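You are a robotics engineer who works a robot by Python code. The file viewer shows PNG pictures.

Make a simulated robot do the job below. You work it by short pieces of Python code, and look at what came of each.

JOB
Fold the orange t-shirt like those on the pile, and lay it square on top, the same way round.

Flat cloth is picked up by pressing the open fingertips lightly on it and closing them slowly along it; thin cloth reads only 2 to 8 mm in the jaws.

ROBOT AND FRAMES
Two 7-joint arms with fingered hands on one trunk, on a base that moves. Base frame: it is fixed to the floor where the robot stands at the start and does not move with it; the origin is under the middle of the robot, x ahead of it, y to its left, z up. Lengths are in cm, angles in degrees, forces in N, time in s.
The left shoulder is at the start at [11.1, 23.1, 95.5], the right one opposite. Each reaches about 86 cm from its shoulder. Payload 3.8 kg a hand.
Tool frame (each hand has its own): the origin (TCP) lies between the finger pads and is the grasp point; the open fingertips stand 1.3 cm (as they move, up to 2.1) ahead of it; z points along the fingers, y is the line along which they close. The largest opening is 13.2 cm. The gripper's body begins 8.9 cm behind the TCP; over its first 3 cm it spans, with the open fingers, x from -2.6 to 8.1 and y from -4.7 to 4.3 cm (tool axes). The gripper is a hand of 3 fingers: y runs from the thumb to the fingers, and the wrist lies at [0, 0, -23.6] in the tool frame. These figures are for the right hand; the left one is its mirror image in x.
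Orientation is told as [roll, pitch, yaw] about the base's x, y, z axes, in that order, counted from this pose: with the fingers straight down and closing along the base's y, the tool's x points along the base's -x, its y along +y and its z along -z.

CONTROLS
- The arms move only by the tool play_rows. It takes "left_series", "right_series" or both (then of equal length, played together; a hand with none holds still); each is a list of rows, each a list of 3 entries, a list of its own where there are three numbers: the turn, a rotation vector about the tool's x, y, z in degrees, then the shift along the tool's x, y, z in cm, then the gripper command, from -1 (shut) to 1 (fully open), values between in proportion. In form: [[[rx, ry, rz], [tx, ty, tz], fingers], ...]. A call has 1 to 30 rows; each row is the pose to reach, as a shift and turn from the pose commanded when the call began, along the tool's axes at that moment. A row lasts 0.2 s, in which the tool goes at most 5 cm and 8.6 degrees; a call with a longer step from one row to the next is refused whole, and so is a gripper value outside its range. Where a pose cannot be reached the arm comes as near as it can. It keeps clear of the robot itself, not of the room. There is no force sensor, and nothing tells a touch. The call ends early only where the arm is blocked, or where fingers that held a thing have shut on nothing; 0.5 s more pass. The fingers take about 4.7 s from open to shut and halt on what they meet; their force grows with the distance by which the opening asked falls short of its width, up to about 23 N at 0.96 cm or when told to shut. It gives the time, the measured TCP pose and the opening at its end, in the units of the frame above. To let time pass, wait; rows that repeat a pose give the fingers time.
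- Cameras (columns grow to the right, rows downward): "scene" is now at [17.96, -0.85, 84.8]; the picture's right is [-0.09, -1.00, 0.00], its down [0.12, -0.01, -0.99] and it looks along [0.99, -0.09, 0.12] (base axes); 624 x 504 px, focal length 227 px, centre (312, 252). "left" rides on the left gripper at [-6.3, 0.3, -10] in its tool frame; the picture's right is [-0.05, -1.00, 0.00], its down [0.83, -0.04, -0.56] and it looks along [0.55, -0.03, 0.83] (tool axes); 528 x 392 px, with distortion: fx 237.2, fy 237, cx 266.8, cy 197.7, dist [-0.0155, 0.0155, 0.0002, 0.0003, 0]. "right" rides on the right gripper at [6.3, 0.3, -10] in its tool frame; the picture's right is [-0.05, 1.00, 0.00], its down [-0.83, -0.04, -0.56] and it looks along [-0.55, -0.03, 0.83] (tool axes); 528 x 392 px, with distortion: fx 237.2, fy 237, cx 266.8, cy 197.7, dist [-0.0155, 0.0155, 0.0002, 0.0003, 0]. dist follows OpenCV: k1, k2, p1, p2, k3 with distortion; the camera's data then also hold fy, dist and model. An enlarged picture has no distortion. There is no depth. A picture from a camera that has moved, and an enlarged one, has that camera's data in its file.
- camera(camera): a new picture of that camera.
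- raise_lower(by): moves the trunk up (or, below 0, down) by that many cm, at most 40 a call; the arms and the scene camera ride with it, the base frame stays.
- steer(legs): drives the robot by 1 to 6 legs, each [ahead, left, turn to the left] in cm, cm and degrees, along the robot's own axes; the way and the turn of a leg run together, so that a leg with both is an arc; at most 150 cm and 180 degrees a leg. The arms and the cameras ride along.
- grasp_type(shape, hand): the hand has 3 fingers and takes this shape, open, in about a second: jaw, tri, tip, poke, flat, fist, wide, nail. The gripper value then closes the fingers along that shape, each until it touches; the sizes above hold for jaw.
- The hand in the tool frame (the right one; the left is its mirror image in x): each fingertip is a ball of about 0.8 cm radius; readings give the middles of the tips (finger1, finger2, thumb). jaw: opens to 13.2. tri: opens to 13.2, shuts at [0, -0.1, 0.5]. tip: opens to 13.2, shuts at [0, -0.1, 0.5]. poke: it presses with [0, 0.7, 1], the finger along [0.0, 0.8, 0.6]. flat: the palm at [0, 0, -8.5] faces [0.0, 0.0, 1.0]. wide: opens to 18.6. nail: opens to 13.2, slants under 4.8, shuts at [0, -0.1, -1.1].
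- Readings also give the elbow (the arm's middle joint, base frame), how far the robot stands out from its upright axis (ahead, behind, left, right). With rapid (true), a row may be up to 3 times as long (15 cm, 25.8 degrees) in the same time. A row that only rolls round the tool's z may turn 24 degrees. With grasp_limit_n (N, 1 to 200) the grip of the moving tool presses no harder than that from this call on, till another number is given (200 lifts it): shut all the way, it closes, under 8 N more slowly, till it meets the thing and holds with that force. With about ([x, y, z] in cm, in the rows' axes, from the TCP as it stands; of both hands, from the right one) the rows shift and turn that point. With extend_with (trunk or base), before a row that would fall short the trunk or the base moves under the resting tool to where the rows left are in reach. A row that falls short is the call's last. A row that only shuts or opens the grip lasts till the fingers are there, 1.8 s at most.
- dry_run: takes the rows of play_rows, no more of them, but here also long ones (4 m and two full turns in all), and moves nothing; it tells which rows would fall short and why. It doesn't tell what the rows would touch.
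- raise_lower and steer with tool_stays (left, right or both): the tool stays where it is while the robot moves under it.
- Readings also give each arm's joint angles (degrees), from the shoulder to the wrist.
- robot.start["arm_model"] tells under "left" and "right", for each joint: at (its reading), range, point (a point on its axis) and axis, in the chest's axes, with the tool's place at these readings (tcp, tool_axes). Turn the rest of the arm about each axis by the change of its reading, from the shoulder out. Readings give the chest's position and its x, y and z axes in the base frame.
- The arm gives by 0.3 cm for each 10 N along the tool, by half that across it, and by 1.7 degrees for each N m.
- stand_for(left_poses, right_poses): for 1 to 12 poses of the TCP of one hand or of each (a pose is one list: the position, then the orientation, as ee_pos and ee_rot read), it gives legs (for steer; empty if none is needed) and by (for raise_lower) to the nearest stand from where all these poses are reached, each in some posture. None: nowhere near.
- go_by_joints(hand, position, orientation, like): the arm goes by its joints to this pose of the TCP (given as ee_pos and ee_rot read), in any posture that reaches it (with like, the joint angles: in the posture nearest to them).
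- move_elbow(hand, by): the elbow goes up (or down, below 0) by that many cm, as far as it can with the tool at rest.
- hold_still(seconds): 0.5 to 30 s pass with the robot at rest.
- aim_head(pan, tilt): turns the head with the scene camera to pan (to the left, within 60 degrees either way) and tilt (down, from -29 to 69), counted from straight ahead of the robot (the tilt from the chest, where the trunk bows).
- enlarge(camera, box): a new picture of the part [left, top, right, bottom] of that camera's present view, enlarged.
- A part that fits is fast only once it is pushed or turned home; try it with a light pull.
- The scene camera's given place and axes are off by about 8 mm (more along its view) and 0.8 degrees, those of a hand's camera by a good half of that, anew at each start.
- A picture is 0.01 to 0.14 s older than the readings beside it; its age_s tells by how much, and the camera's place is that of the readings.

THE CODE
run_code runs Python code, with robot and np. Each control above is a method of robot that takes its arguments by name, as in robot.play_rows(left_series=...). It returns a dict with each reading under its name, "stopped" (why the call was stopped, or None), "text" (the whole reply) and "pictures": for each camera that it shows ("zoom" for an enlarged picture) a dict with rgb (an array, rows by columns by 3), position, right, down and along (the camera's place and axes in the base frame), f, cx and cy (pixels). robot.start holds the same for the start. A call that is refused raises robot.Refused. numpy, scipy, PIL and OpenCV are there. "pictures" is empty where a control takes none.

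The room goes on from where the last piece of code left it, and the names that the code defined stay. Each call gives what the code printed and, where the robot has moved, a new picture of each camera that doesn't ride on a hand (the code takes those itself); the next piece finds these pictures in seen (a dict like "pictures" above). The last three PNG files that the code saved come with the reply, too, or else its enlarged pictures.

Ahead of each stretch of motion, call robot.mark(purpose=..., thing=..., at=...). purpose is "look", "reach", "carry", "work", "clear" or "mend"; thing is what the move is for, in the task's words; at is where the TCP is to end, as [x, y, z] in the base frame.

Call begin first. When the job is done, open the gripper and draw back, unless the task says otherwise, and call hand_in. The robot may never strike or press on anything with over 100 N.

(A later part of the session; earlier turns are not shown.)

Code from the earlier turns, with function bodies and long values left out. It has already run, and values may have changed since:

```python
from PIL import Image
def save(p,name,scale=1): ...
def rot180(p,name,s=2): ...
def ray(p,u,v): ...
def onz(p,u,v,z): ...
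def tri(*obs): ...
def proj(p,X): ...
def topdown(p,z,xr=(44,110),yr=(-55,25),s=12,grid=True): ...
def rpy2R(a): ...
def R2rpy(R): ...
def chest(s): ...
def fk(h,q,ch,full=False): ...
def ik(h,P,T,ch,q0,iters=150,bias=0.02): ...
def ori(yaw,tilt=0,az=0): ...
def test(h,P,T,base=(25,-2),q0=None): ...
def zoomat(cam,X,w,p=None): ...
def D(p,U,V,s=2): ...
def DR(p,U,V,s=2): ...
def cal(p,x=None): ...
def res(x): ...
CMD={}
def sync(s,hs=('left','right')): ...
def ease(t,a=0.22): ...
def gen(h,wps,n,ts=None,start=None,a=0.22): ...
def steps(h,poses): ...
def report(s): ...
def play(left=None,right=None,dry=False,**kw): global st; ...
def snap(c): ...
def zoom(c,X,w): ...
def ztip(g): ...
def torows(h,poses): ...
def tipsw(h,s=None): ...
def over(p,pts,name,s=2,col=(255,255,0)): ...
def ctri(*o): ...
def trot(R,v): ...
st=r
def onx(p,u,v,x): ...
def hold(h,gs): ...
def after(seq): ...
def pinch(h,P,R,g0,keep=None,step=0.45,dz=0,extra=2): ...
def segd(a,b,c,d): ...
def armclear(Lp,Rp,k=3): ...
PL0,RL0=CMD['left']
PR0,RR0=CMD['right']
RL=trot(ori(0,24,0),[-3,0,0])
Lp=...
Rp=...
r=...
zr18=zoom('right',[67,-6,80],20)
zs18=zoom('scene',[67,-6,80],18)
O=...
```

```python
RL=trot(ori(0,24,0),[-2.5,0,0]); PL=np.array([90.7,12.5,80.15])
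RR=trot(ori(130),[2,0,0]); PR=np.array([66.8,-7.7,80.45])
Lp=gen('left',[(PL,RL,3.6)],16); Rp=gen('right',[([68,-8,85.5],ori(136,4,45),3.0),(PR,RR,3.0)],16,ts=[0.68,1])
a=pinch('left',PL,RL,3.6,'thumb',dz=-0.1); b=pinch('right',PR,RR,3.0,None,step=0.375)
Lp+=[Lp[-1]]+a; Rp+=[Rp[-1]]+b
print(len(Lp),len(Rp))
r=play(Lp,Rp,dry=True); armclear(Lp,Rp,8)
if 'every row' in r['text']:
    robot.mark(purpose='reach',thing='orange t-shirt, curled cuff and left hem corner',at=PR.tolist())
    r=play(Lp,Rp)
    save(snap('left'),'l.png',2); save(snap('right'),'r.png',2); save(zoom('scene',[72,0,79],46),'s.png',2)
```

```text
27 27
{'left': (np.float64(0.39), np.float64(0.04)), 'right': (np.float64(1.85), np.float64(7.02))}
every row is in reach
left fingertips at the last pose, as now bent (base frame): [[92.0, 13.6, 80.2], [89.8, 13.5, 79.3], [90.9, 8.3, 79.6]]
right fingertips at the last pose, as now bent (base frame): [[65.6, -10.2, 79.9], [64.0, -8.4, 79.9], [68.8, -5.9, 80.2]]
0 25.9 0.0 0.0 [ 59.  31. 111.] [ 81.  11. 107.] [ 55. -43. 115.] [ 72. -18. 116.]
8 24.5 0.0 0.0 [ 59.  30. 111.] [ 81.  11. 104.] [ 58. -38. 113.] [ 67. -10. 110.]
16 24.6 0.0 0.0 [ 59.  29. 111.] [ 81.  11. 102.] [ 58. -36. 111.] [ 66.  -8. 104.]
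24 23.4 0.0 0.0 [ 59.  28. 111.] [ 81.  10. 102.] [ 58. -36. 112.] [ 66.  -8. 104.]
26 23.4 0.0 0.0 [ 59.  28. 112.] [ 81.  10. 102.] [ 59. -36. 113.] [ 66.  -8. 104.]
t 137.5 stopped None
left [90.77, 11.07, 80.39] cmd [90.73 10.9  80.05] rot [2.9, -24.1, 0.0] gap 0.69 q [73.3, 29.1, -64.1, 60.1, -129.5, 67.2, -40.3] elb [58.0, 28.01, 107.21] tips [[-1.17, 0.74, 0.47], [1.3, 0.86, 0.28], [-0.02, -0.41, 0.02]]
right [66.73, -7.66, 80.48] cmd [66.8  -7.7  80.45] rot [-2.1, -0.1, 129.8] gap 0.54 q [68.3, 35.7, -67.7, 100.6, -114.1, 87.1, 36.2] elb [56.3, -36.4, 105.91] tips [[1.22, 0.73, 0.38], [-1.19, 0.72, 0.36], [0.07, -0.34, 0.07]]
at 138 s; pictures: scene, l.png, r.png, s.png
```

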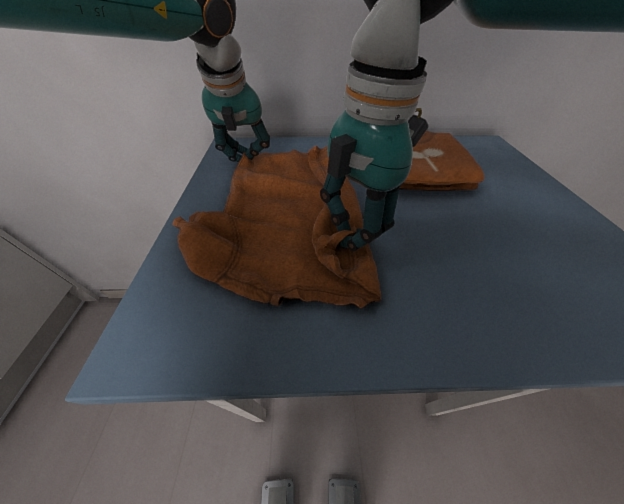

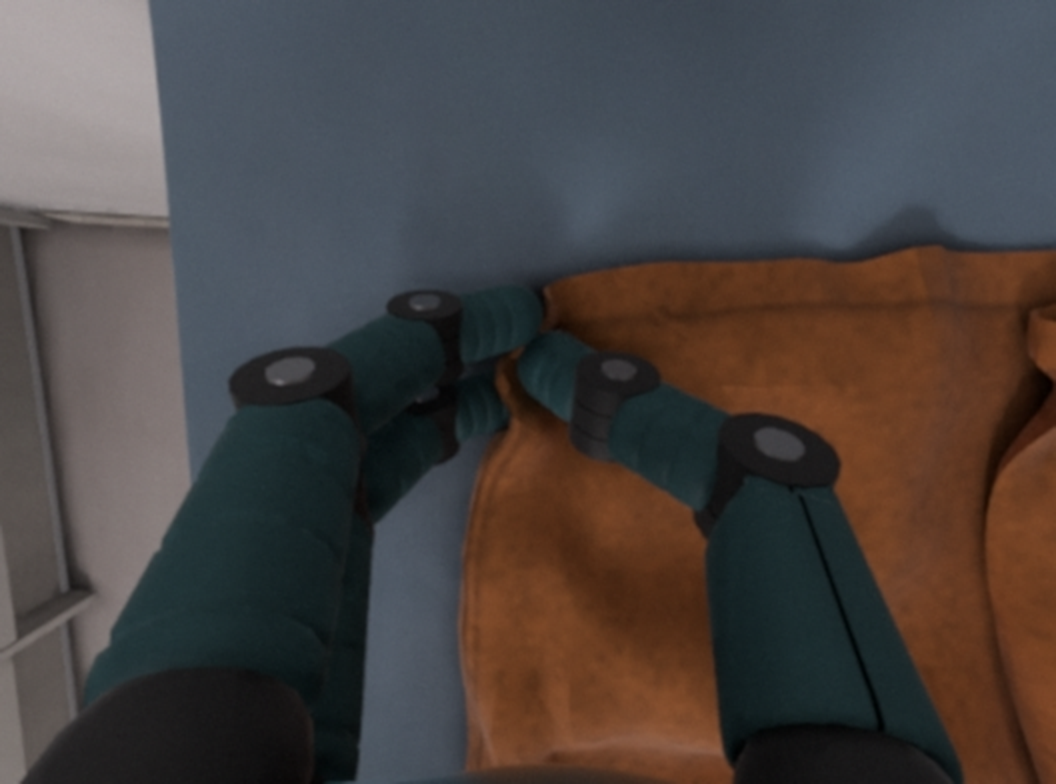

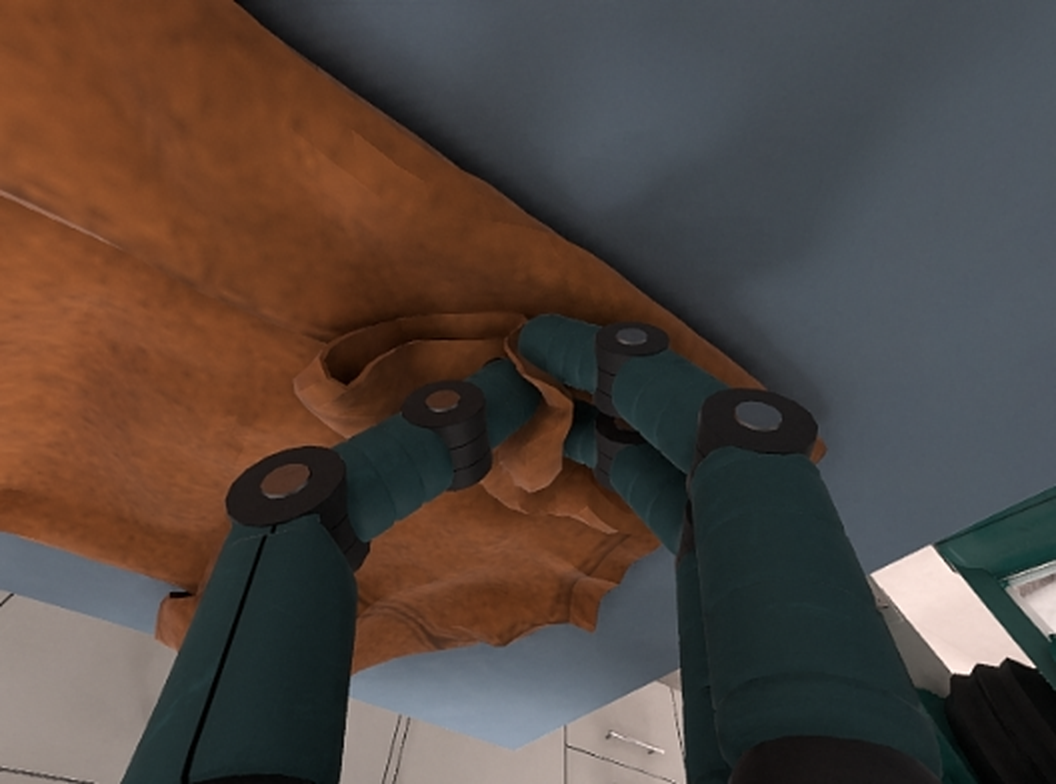

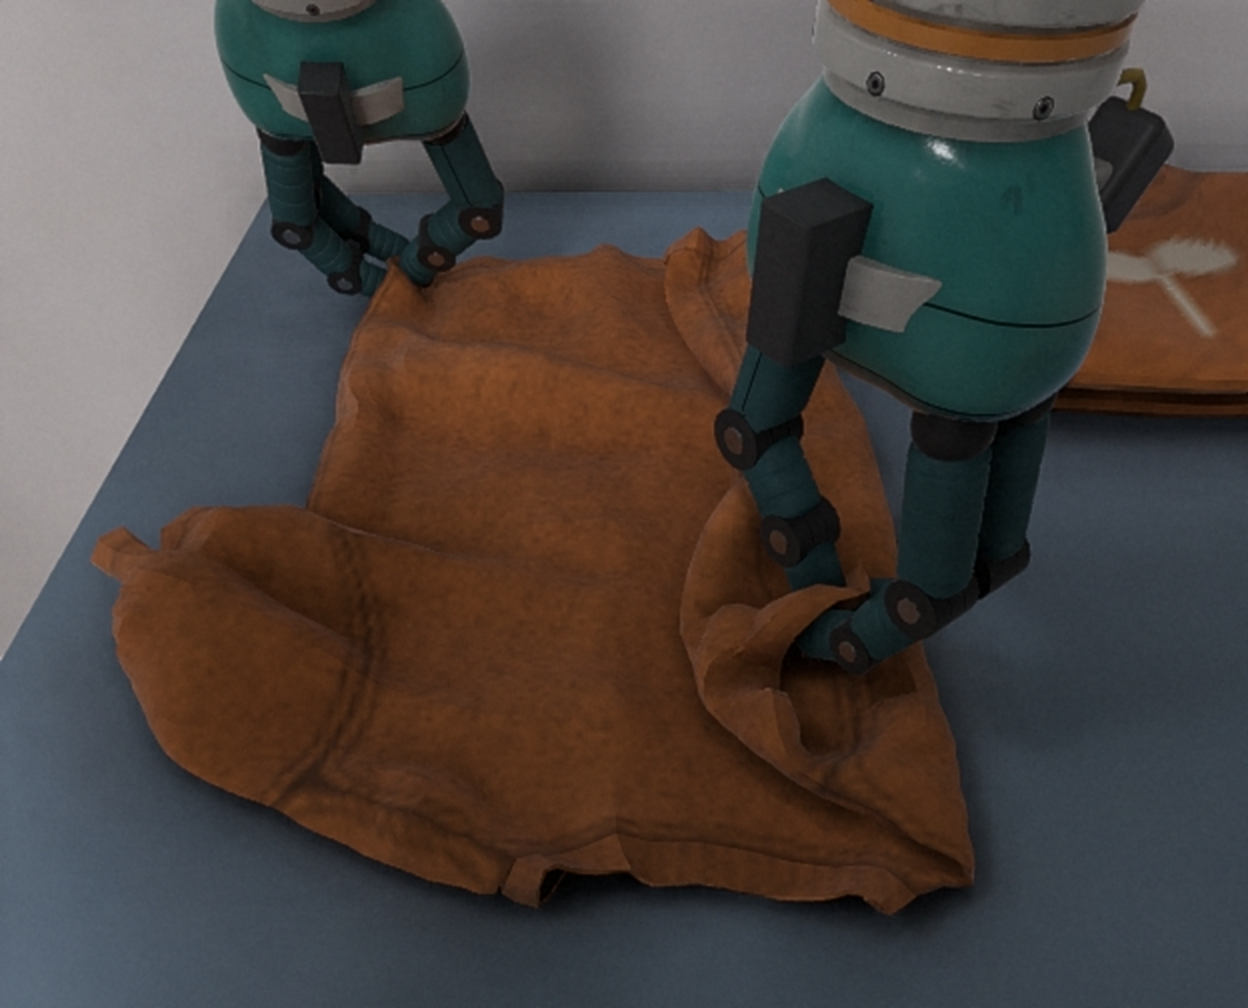

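```python
Lp=gen('left',[([90.7,11.2,82.2],ori(0,30,-25),0),([90.7,11.2,83.3],ori(0,42,-52),0)],14)
Rp=gen('right',[([66.8,-6.3,82.8],ori(150),0),([66.5,-2.6,83.2],ori(178),0),([66.3,0.3,81.0],ori(205,5,-90),0)],14,ts=[0.3,0.65,1])
r=play(Lp,Rp,dry=True); armclear(Lp,Rp,8)
if 'every row' in r['text']:
    robot.mark(purpose='work',thing='orange t-shirt, lay the sleeve flat',at=[66.3,0.3,81])
    r=play(Lp,Rp)
    save(snap('right'),'r.png',2); save(zoom('scene',[72,0,79],46),'s.png',2)
```

```text
{'left': (np.float64(0.51), np.float64(3.28)), 'right': (np.float64(1.08), np.float64(7.54))}
every row is in reach
left fingertips at the last pose, as now bent (base frame): [[92.0, 11.8, 83.2], [89.9, 11.7, 82.2], [90.7, 10.9, 83.6]]
right fingertips at the last pose, as now bent (base frame): [[67.7, 0.2, 80.7], [65.5, -0.8, 80.9], [66.1, 0.7, 80.9]]
0 23.5 0.0 0.0 [ 58.  28. 109.] [ 81.  10. 102.] [ 57. -36. 108.] [ 66.  -8. 104.]
8 25.6 0.0 0.0 [ 56.  36. 108.] [ 80.  20. 102.] [ 60. -31. 113.] [ 66.  -2. 107.]
13 25.3 0.0 0.0 [ 55.  36. 107.] [ 81.  24. 101.] [ 60. -26. 114.] [ 66.   2. 105.]
t 140.6 stopped None
left [90.72, 11.25, 83.31] cmd [90.7 11.2 83.3] rot [-35.2, -24.6, 8.0] gap 0.24 q [59.7, 39.4, -45.2, 64.9, -99.1, 49.2, -68.8] elb [53.61, 35.69, 103.81] tips [[-1.22, 0.63, 0.55], [1.21, 0.8, 0.56], [0.03, -0.49, 0.19]]
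right [66.33, 0.39, 81.09] cmd [66.3  0.3 81. ] rot [4.5, -2.1, -155.0] gap 0.45 q [81.4, 20.8, -78.0, 86.2, -106.6, 87.3, -33.0] elb [59.48, -26.29, 109.41] tips [[1.18, 0.57, 0.23], [-1.21, 0.69, 0.46], [-0.01, -0.47, 0.03]]
at 141 s; pictures: scene, r.png, s.png
```

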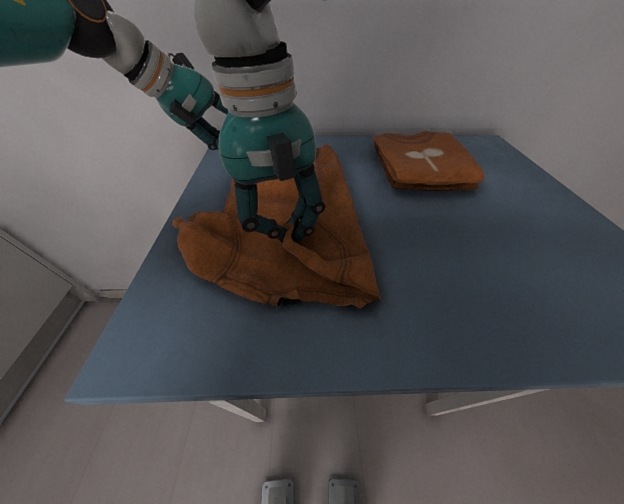

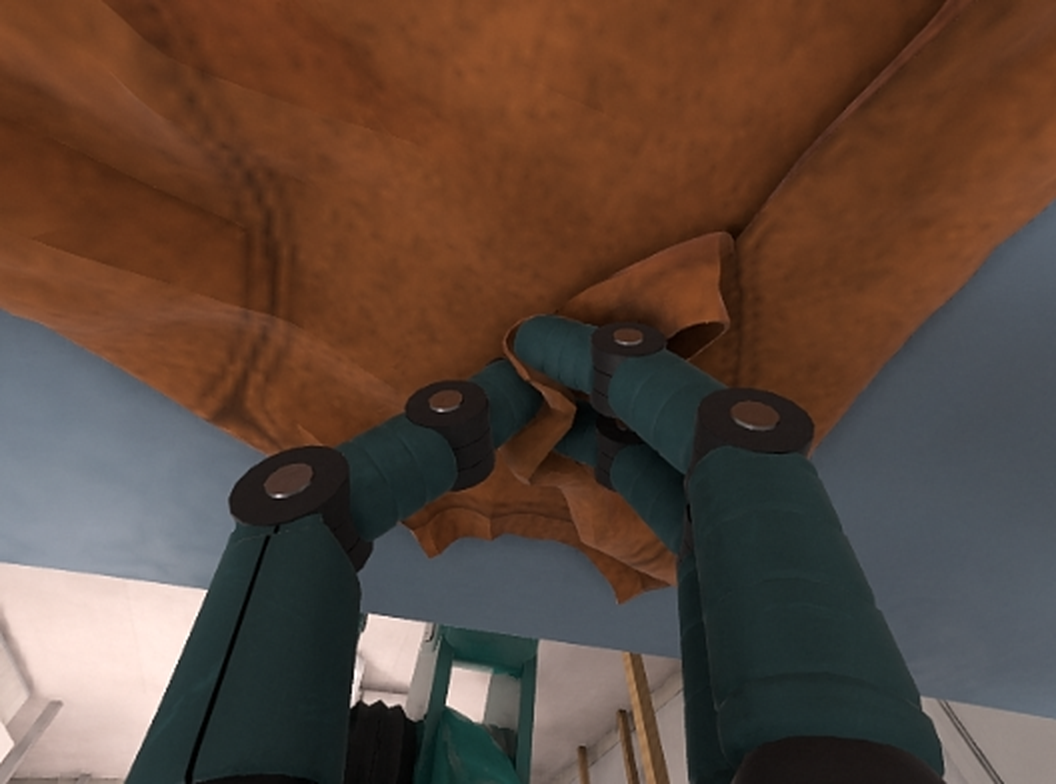

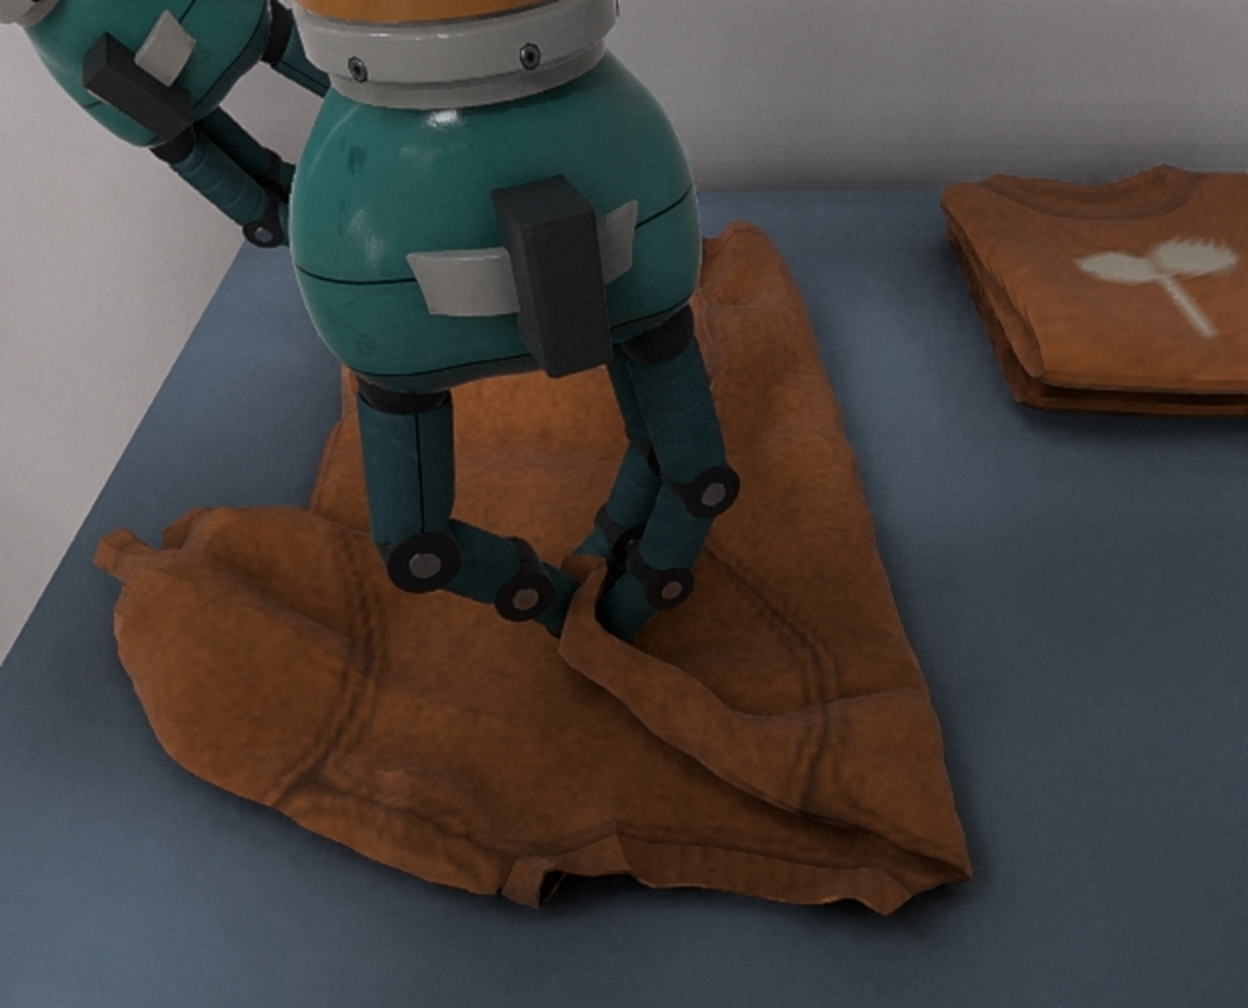

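```python
save(snap('left'),'l0.png',1)
PR0,RR0=CMD['right']; n=-RR0[:,1].copy(); n[2]=0; n/=np.linalg.norm(n)
Rp=[(PR0+n*g/2+[0,0,0.04*g],RR0,g) for g in (0.9,1.5,2.1,2.7)]
RR=trot(ori(212),[-4,0,0])
Rp+=gen('right',[([66,3.6,83.5],ori(207,3,-90),3.4),([66.5,10,86.5],ori(210),3.6),([67.0,15.0,85],RR,3.6)],14,start=Rp[-1],ts=[0.28,0.65,1])
Lp=[(CMD['left'][0],CMD['left'][1],0)]*len(Rp)
r=play(None,Rp,dry=True); armclear(Lp,Rp,8)
if 'every row' in r['text']:
    robot.mark(purpose='reach',thing='orange t-shirt, left-hand sleeve',at=[67,15,85])
    r=play(None,Rp)
    pr19=snap('right'); z19=zoom('scene',[72,0,79],46)
    T=tipsw('right'); T[:,2]=78.8; over(pr19,T,'r.png')
    Image.fromarray(np.hstack([topdown(cal(z19),78.9,xr=(52,98),yr=(-15,22),s=20),topdown(cal(pr19),79,xr=(52,98),yr=(-4,22),s=20)])).save('t1.png')
```

```text
{'right': (np.float64(1.99), np.float64(1.32))}
every row is in reach
right fingertips at the last pose, as now bent (base frame): [[68.3, 15.2, 84.8], [66.4, 13.8, 84.7], [66.8, 15.4, 85.0]]
0 25.2 0.0 0.0 [ 54.  36. 104.] [ 81.  24. 101.] [ 60. -26. 111.] [ 66.   3. 105.]
8 23.3 0.0 0.0 [ 54.  36. 105.] [ 81.  24. 101.] [ 60. -23. 114.] [ 66.   5. 107.]
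16 13.3 0.0 0.0 [ 54.  36. 105.] [ 81.  24. 101.] [ 57. -12. 115.] [ 66.  16. 109.]
17 13.1 0.0 0.0 [ 54.  36. 105.] [ 81.  24. 101.] [ 57. -11. 116.] [ 66.  16. 109.]
t 144.6 stopped None
left [90.72, 11.24, 83.29] cmd [90.7 11.2 83.3] rot [-35.1, -24.6, 8.0] gap 0.24 q [59.8, 39.5, -45.2, 65.2, -99.3, 49.2, -68.5] elb [53.7, 35.79, 103.69] tips [[-1.22, 0.63, 0.55], [1.21, 0.8, 0.56], [0.03, -0.49, 0.19]]
right [66.98, 15.06, 85.06] cmd [67. 15. 85.] rot [3.6, 0.0, -148.1] gap 3.51 q [92.3, -3.2, -74.8, 56.7, -103.9, 87.0, -44.0] elb [57.01, -11.91, 112.1] tips [[1.18, 2.66, 0.5], [-1.28, 2.63, 0.5], [-0.01, -2.65, 0.4]]
at 145 s; pictures: scene, l0.png, r.png, t1.png
```

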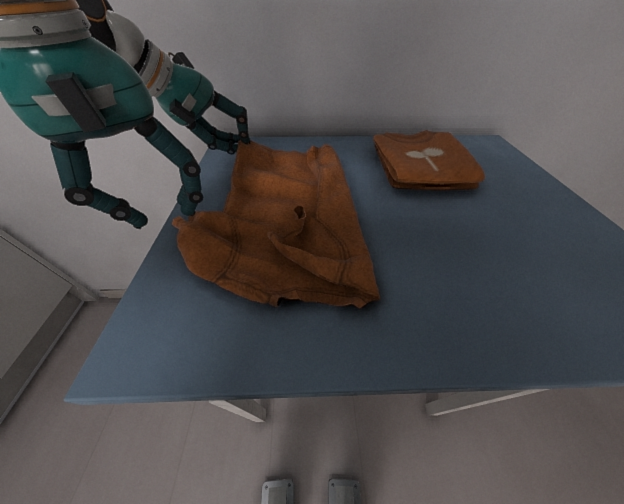

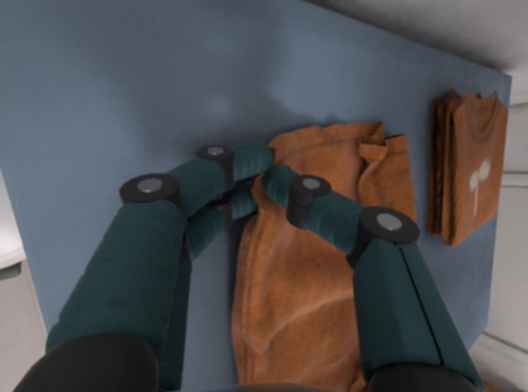

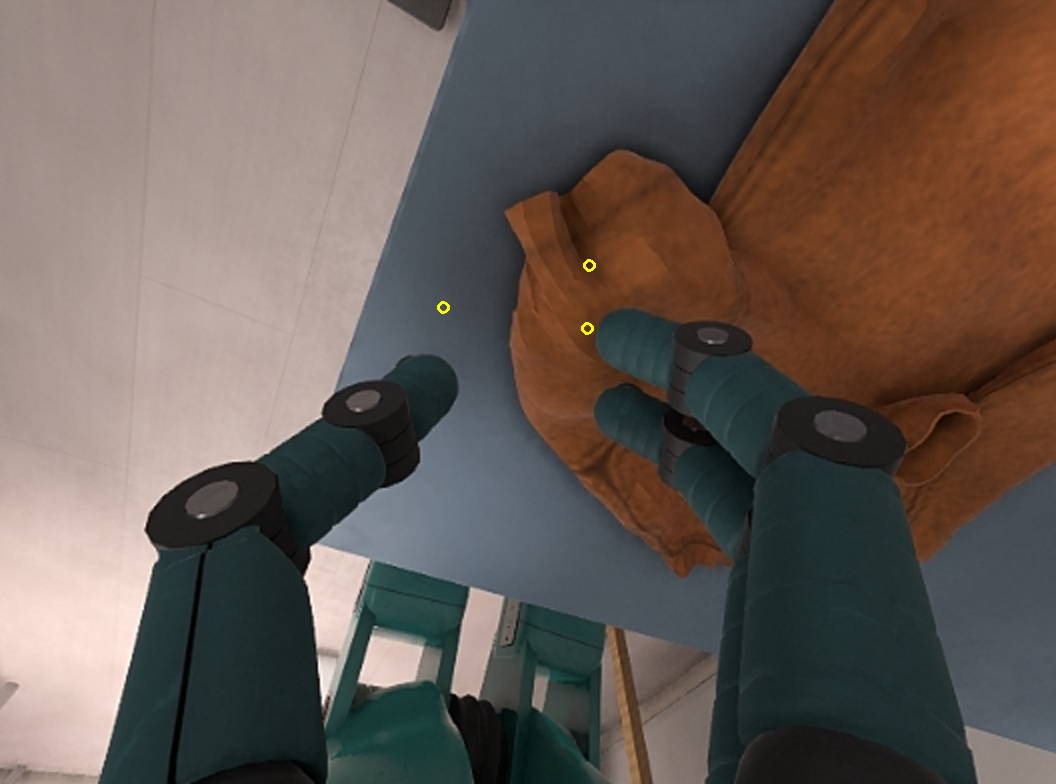

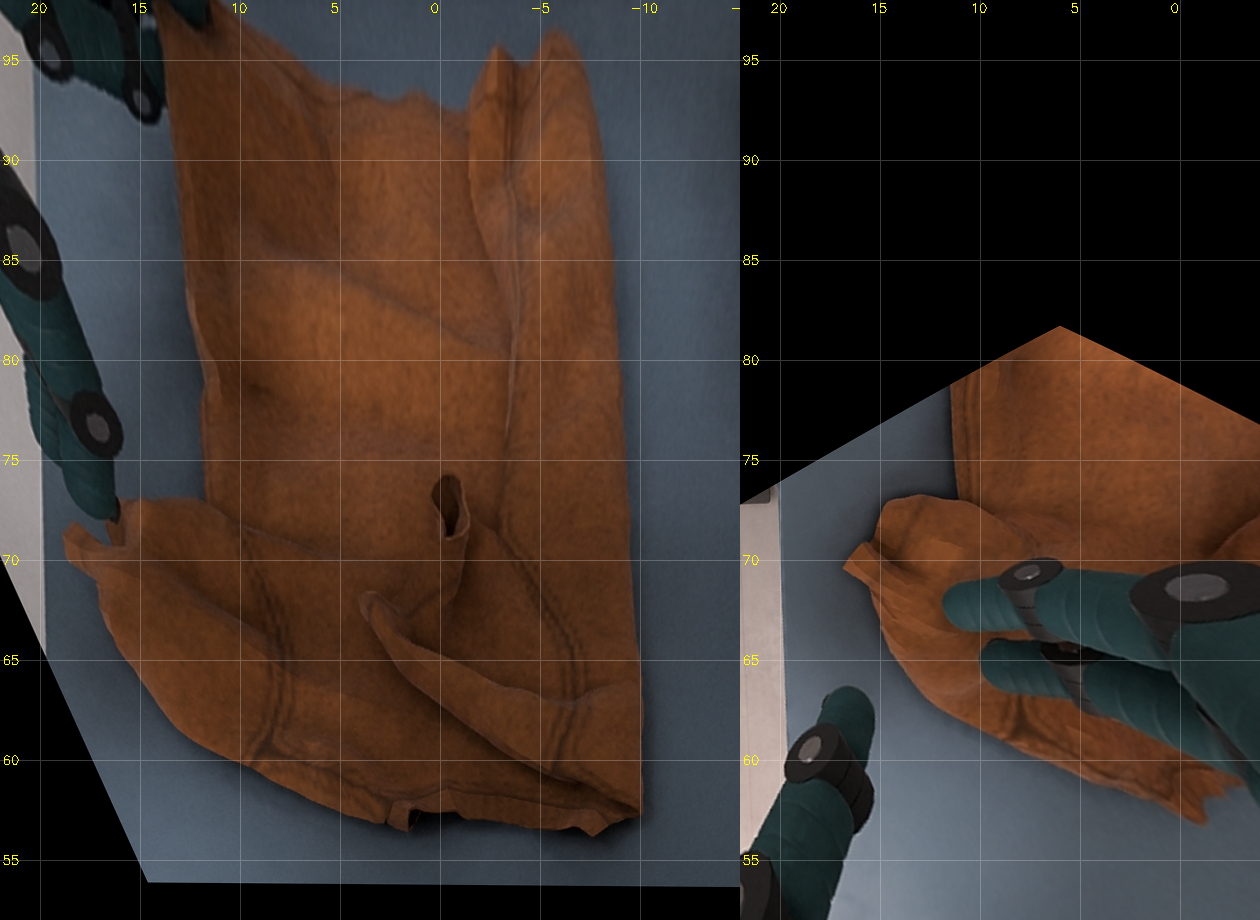

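```python
RR=trot(ori(208),[-4,0,0]); PR=np.array([66.5,14.3,79.8])
Rp=gen('right',[(PR,RR,3.6)],7)
Rp+=[Rp[-1]]+pinch('right',PR,RR,3.6,'fingers',dz=-0.1)
r=play(None,Rp,dry=True); armclear([(CMD['left'][0],CMD['left'][1],0)]*len(Rp),Rp,8)
if 'every row' in r['text']:
    robot.mark(purpose='reach',thing='orange t-shirt, left-hand sleeve',at=PR.tolist())
    r=play(None,Rp)
    save(snap('right'),'r.png',2); z20=zoom('scene',[72,0,79],46); save(z20,'s.png',2)
```

```text
{'right': (np.float64(0.97), np.float64(0.73))}
every row is in reach
right fingertips at the last pose, as now bent (base frame): [[69.5, 11.2, 79.4], [67.4, 10.1, 79.4], [66.0, 15.3, 79.2]]
0 13.0 0.0 0.0 [ 54.  36. 104.] [ 81.  24. 101.] [ 57. -12. 114.] [ 66.  16. 108.]
8 13.7 0.0 0.0 [ 54.  36. 105.] [ 81.  24. 101.] [ 57. -12. 112.] [ 66.  16. 103.]
16 14.6 0.0 0.0 [ 54.  36. 105.] [ 81.  24. 101.] [ 57. -13. 112.] [ 66.  14. 103.]
17 14.7 0.0 0.0 [ 54.  36. 105.] [ 81.  24. 101.] [ 57. -13. 113.] [ 66.  14. 103.]
t 148.8 stopped None
left [90.72, 11.25, 83.3] cmd [90.7 11.2 83.3] rot [-35.1, -24.6, 8.0] gap 0.24 q [59.8, 39.5, -45.2, 65.2, -99.3, 49.2, -68.5] elb [53.7, 35.79, 103.69] tips [[-1.22, 0.63, 0.55], [1.21, 0.8, 0.56], [0.03, -0.49, 0.19]]
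right [67.21, 12.93, 79.79] cmd [67.25 12.89 79.7 ] rot [4.0, -0.2, -151.9] gap 0.48 q [87.2, -2.1, -78.7, 56.5, -106.3, 82.8, -41.4] elb [56.8, -13.31, 109.41] tips [[1.21, 0.64, 0.33], [-1.19, 0.66, 0.4], [0.01, -0.49, 0.06]]
at 149 s; pictures: scene, r.png, s.png
```

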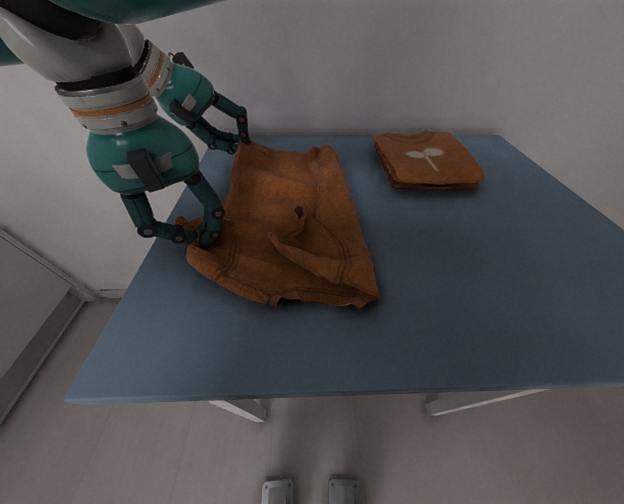

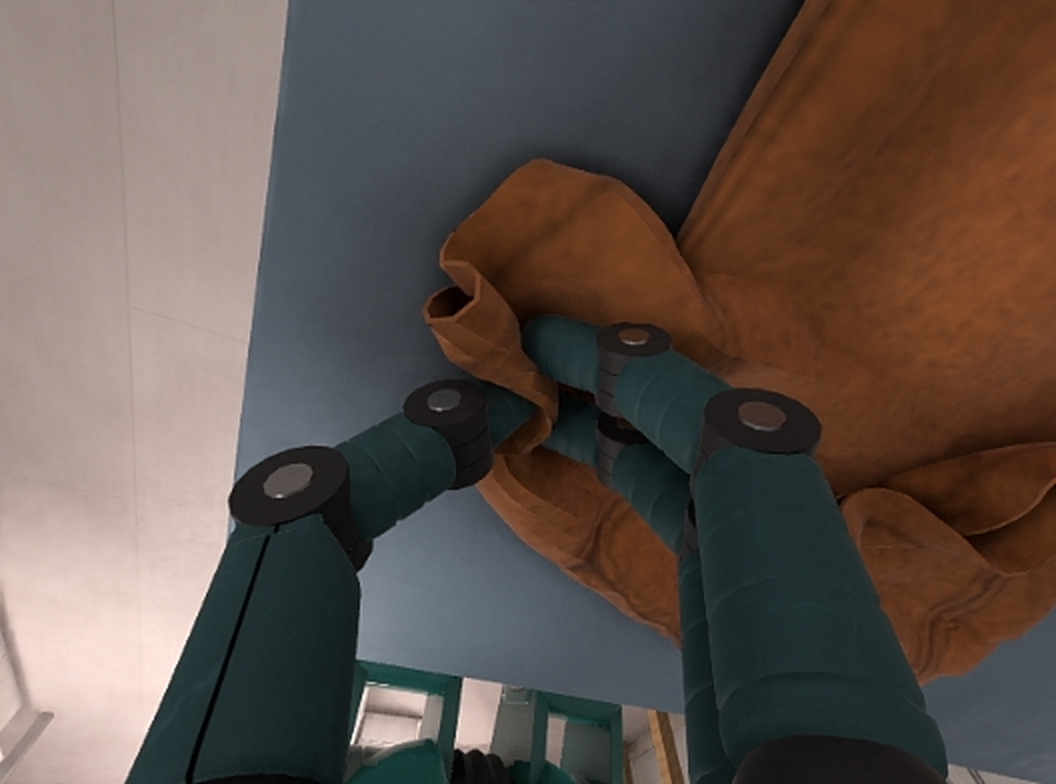

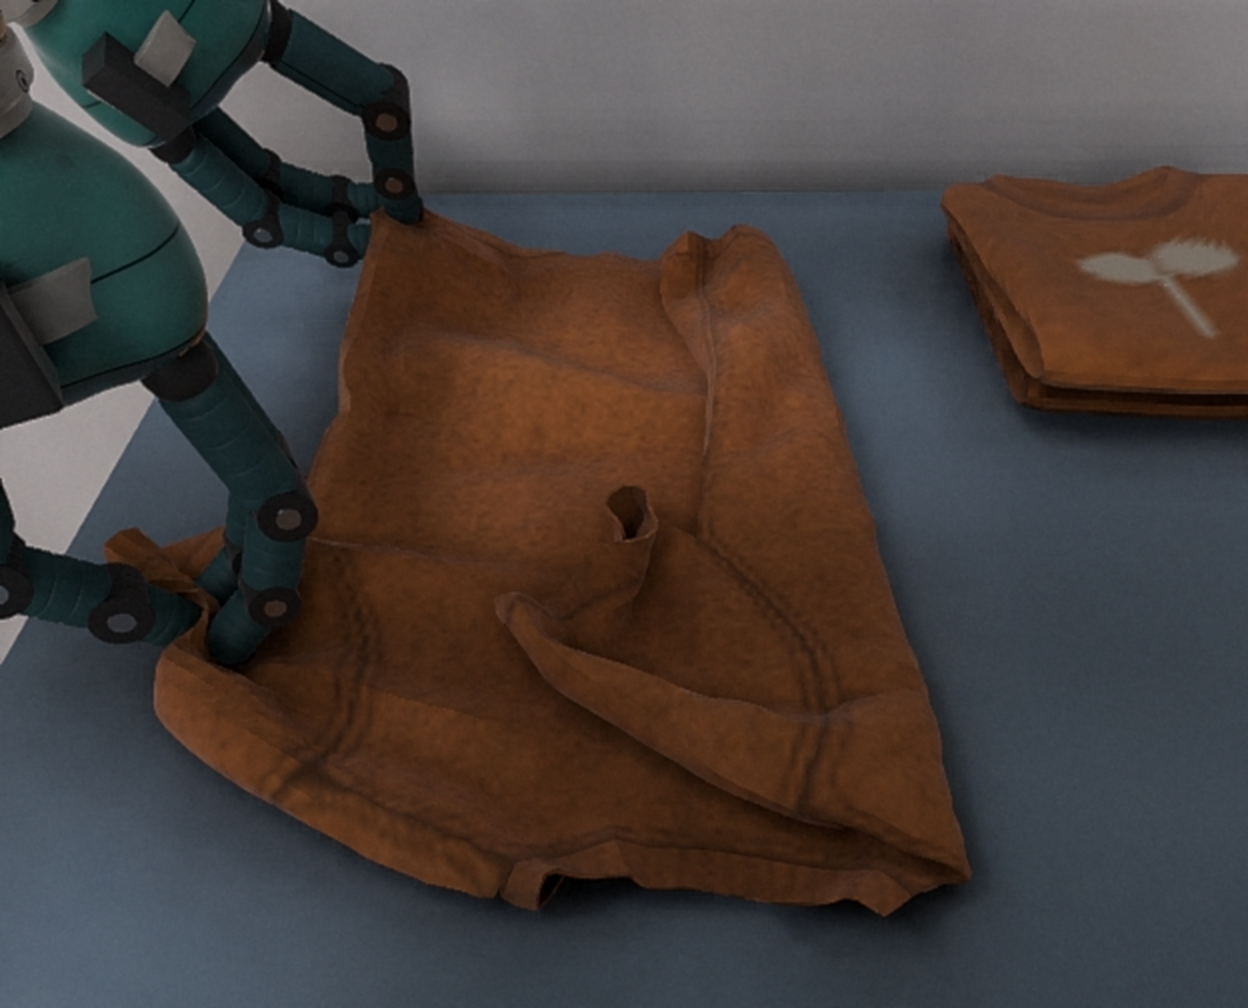

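```python
ts=[0.25,0.52,0.78,1]
Rp=gen('right',[([66.8,12.0,83.6],ori(203,2,90),0),([66.7,6.0,86.3],ori(187,9,90),0),([66.7,0.5,84.9],ori(173,16,90),0),([66.7,-2.4,82.0],ori(166,20,85),0)],20,ts=ts)
Lp=gen('left',[([90.7,10.4,83.4],ori(0,36,-42),0),([90.8,7.6,83.9],ori(2,29,-20),0),([90.9,4.6,83.1],ori(3,26,0),0),([90.9,2.7,81.2],ori(4,26,14),0)],20,ts=ts)
r=play(Lp,Rp,dry=True); armclear(Lp,Rp,4)
if 'every row' in r['text']:
    robot.mark(purpose='work',thing='orange t-shirt, fold the left side in',at=[66.7,-2.4,82])
    r=play(Lp,Rp)
    pl21=snap('left'); pr21=snap('right'); z21=zoom('scene',[72,0,79],46)
    save(z21,'s.png',2); save(pr21,'r.png',2); save(pl21,'l.png',2)
```

```text
{'left': (np.float64(0.81), np.float64(3.42)), 'right': (np.float64(1.87), np.float64(4.64))}
every row is in reach
left fingertips at the last pose, as now bent (base frame): [[92.1, 3.5, 81.4], [90.0, 3.5, 80.3], [91.0, 2.3, 81.0]]
right fingertips at the last pose, as now bent (base frame): [[67.7, -3.2, 81.5], [65.4, -2.6, 81.5], [66.8, -1.9, 82.1]]
0 14.5 0.0 0.0 [ 54.  36. 104.] [ 81.  24. 101.] [ 57. -13. 111.] [ 66.  14. 103.]
4 14.5 0.0 0.0 [ 55.  36. 106.] [ 81.  21. 102.] [ 59. -16. 113.] [ 67.  12. 106.]
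8 14.8 0.0 0.0 [ 57.  33. 109.] [ 80.  14. 104.] [ 61. -23. 115.] [ 67.   5. 109.]
12 16.0 0.0 0.0 [ 60.  27. 111.] [ 80.   7. 105.] [ 60. -32. 115.] [ 67.  -4. 109.]
16 17.0 0.0 0.0 [ 60.  21. 112.] [ 81.   1. 103.] [ 58. -37. 113.] [ 66.  -9. 105.]
19 17.1 0.0 0.0 [ 60.  20. 112.] [ 81.   0. 102.] [ 58. -38. 112.] [ 66. -10. 104.]
t 153.1 stopped None
left [90.88, 2.71, 81.28] cmd [90.9  2.7 81.2] rot [4.9, -25.7, 2.9] gap 0.21 q [79.1, 15.8, -66.7, 48.9, -133.2, 69.8, -32.4] elb [58.89, 19.81, 107.99] tips [[-1.22, 0.63, 0.55], [1.21, 0.8, 0.56], [-0.07, -0.52, 0.1]]
right [66.68, -2.38, 82.01] cmd [66.7 -2.4 82. ] rot [-19.6, -3.0, 166.6] gap 0.45 q [64.7, 38.0, -64.0, 103.1, -110.5, 71.6, -2.9] elb [55.09, -38.21, 104.9] tips [[1.21, 0.64, 0.33], [-1.21, 0.65, 0.34], [0.01, -0.49, 0.06]]
at 153 s; pictures: scene, s.png, r.png, l.png
```

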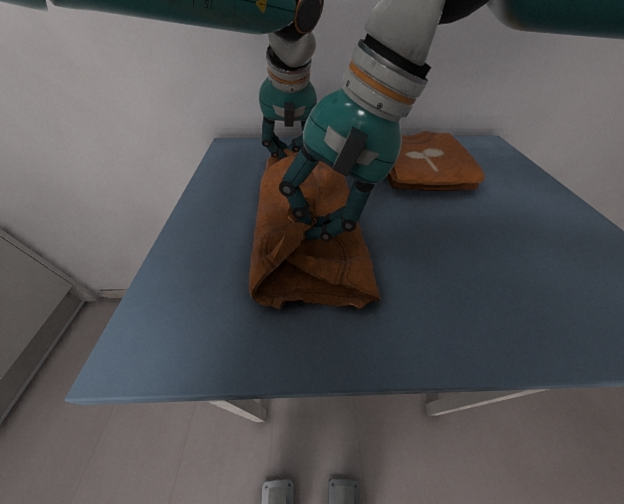

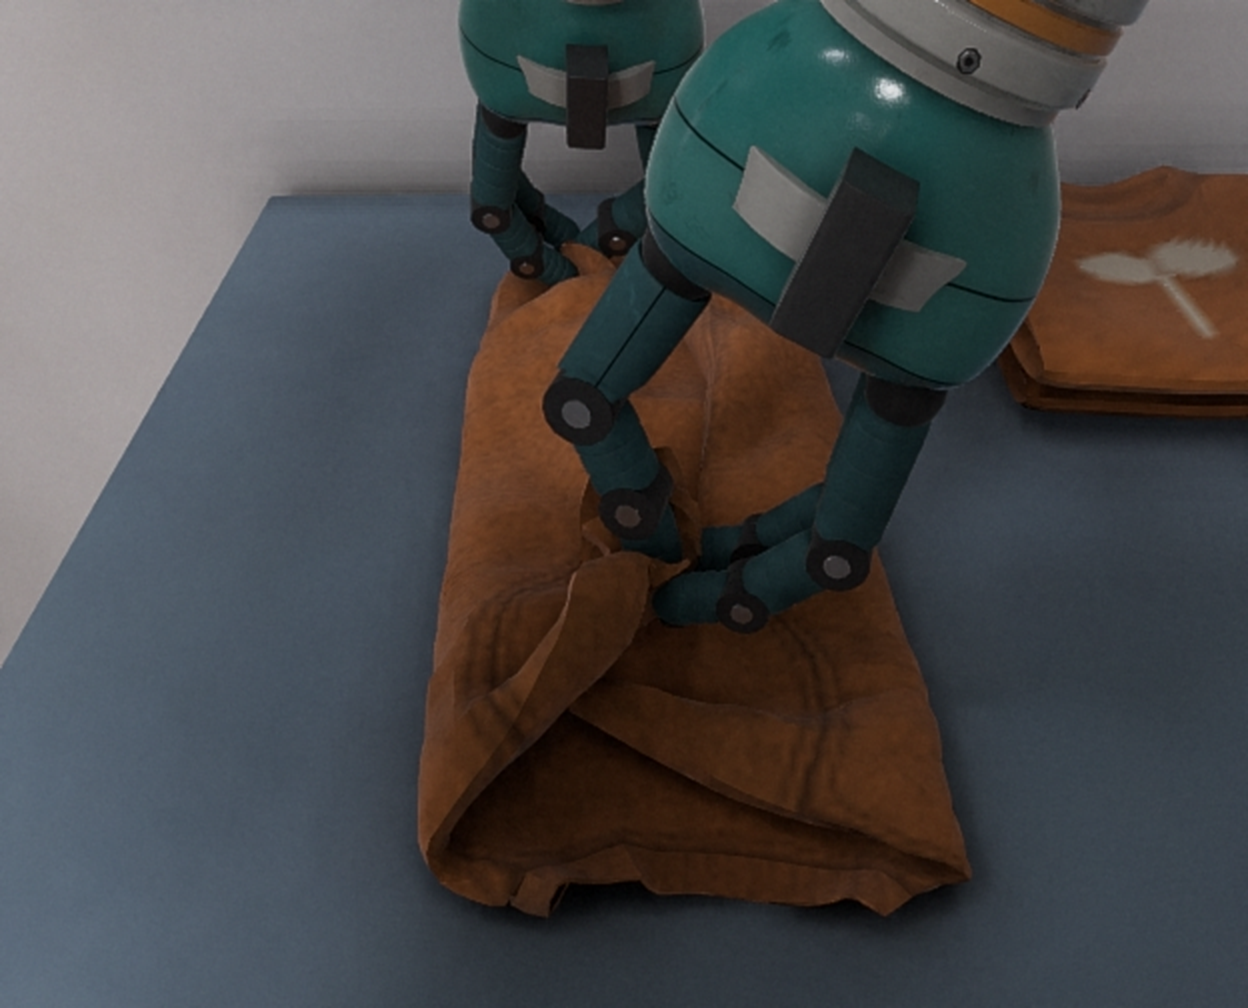

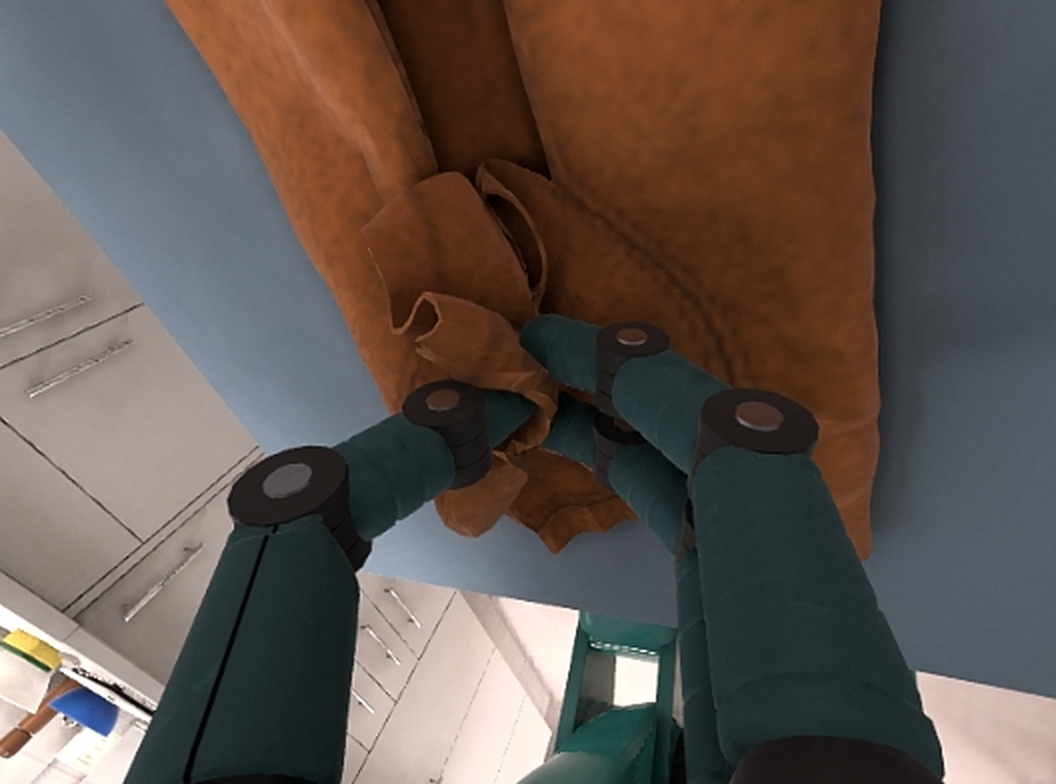

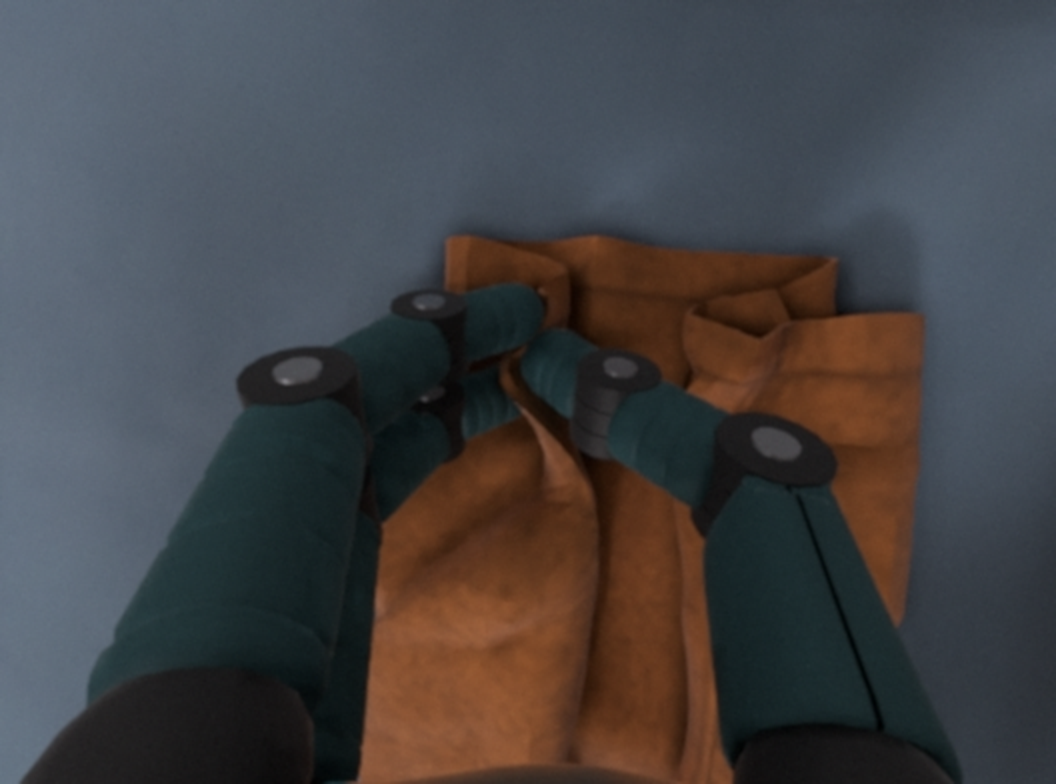

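```python
for n,p,(u,v) in [('collarL',z21,(548,916)),('collarR',z21,(888,915)),('Lsh',z21,(425,850)),('L2',z21,(425,700)),('L3',z21,(445,570)),('L4',z21,(468,385)),('L5',z21,(497,285)),('Rsh',z21,(971,877)),('R2',z21,(930,700)),
                  ('hemL',pl21,(447,238)),('hemR',pl21,(922,315)),('hemRin',pl21,(836,258))]:
    print(n,onz(cal(p),u/2,v/2,79.0).round(1))
Image.fromarray(np.hstack([topdown(cal(z21),79,xr=(52,98),yr=(-15,12),s=20),topdown(cal(pl21),79.2,xr=(52,98),yr=(-15,12),s=20)])).save('t1.png')
```

```text
collarL [56.2  1.3 79. ]
collarR [56.1 -7.7 79. ]
Lsh [58.2  4.8 79. ]
L2 [63.5  5.7 79. ]
L3 [69.4  6.  79. ]
L4 [81.   6.8 79. ]
L5 [89.7  6.5 79. ]
Rsh [ 57.2 -10.1  79. ]
R2 [ 63.4 -10.1  79. ]
hemL [94.3  5.7 79. ]
hemR [94.  -7.7 79. ]
hemRin [95.2 -5.  79. ]
at 153 s; pictures: t1.png
```

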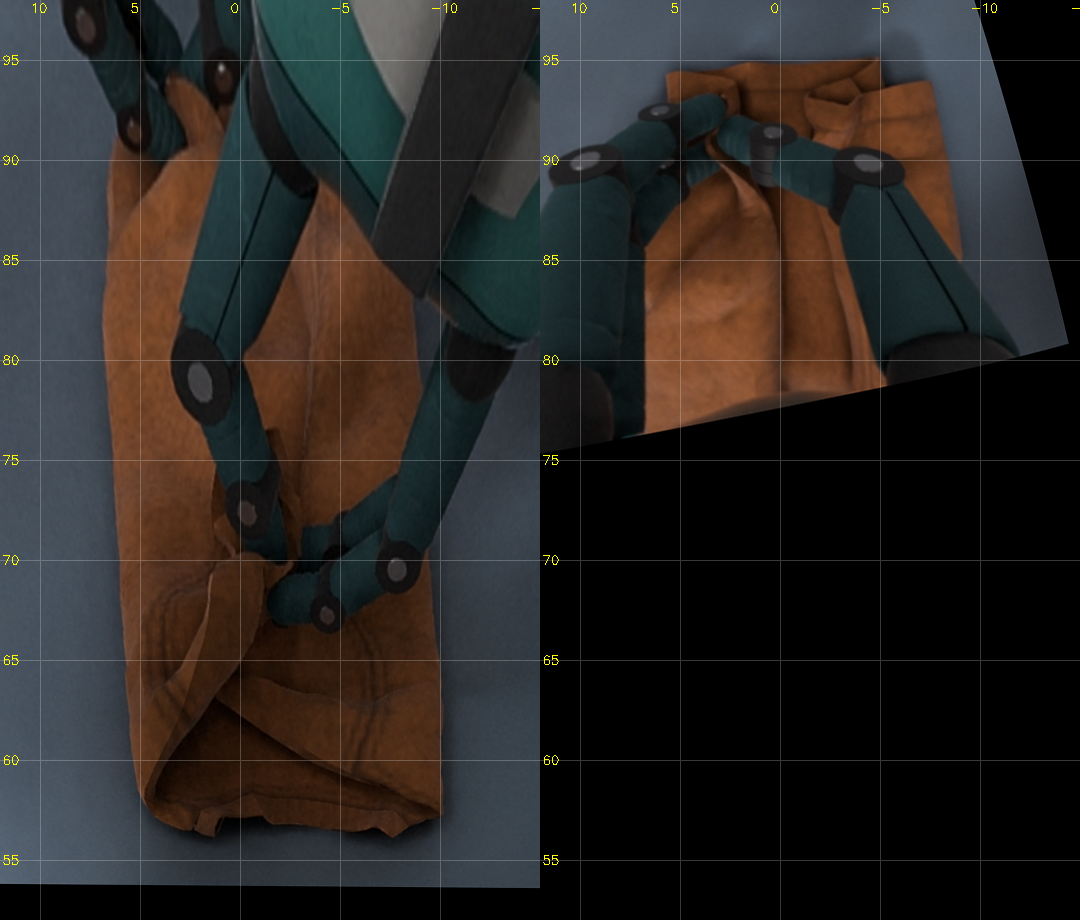

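```python
PL0,RL0=CMD['left']
Rp=gen('right',[([66.7,-2.9,82.6],ori(166,42,88),0)],5)
PR0,RR0=Rp[-1][:2]
Rp+=[(PR0+[0,-0.45*g,0.05*g],RR0,g) for g in (0.9,1.5,2.1,2.7)]
Lp=[(PL0+[0,0,-0.08*i],RL0,0) for i in range(1,6)]
Lp+=[(PL0+[0,-g/2,-0.4+0.05*g],RL0,g) for g in (0.9,1.5,2.1,2.7)]
RLs=trot(ori(96,22,-90),[1,0,0]); RRs=trot(ori(86,22,90),[1,0,0])
Lp+=gen('left',[([90,0.6,84.5],ori(6,26,5),3.4),([76,5,90],ori(50,20,-55),3.6),([59.5,3.6,86],RLs,3.6)],21,start=Lp[-1],ts=[0.16,0.56,1],a=0.15)
Rp+=gen('right',[([66.5,-6.5,85],ori(162,40,88),3.4),([63,-11,88],ori(125,30,90),3.6),([58.8,-8.4,86],RRs,3.6)],21,start=Rp[-1],ts=[0.18,0.58,1],a=0.15)
r=play(Lp,Rp,dry=True); armclear(Lp,Rp,4)
if 'every row' in r['text']:
    robot.mark(purpose='reach',thing='orange t-shirt, shoulder corners',at=[58.8,-8.4,86])
    r=play(Lp,Rp)
    pl22=snap('left'); pr22=snap('right'); z22=zoom('scene',[68,-2,79],40)
    save(z22,'s.png',2)
    for h,p,n in(('left',pl22,'l.png'),('right',pr22,'r.png')):
        T=tipsw(h); T[:,2]=78.8; over(p,T,n)
```

```text
{'left': (np.float64(2.69), np.float64(8.94)), 'right': (np.float64(1.12), np.float64(6.42))}
every row is in reach
left fingertips at the last pose, as now bent (base frame): [[58.7, 4.5, 85.2], [58.9, 2.2, 86.1], [60.0, 3.6, 86.0]]
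right fingertips at the last pose, as now bent (base frame): [[58.0, -9.3, 85.3], [58.2, -7.1, 86.2], [59.3, -8.4, 86.0]]
0 17.6 0.0 0.0 [ 59.  20. 110.] [ 81.   0. 102.] [ 55. -39. 106.] [ 66. -12. 104.]
4 20.8 0.0 0.0 [ 60.  20. 111.] [ 81.   0. 102.] [ 51. -44. 103.] [ 66. -19. 100.]
8 20.7 0.0 0.0 [ 60.  18. 111.] [ 81.  -1. 102.] [ 50. -45. 104.] [ 66. -20. 100.]
12 21.5 0.0 0.0 [ 60.  21. 114.] [ 80.  -1. 105.] [ 50. -46. 106.] [ 66. -21. 102.]
16 24.1 0.0 0.0 [ 60.  29. 116.] [ 77.   5. 110.] [ 50. -48. 109.] [ 65. -23. 106.]
20 24.9 0.0 0.0 [ 56.  38. 116.] [ 71.  12. 112.] [ 49. -49. 111.] [ 63. -23. 108.]
24 22.1 0.0 0.0 [ 55.  41. 116.] [ 65.  13. 111.] [ 50. -49. 111.] [ 61. -21. 109.]
28 18.2 0.0 0.0 [ 54.  41. 113.] [ 59.  12. 108.] [ 52. -47. 110.] [ 58. -17. 108.]
29 18.0 0.0 0.0 [ 53.  41. 113.] [ 59.  12. 108.] [ 52. -46. 110.] [ 58. -17. 108.]
Traceback (most recent call last):
  File "code62", line 14, in <module>
    r=play(Lp,Rp)
  File "code13", line 41, in play
    r=robot.play_rows(**a,**kw); st=r
Refused: row 18 steps farther than a row can; nothing moved
at 154 s; pictures: scene
```

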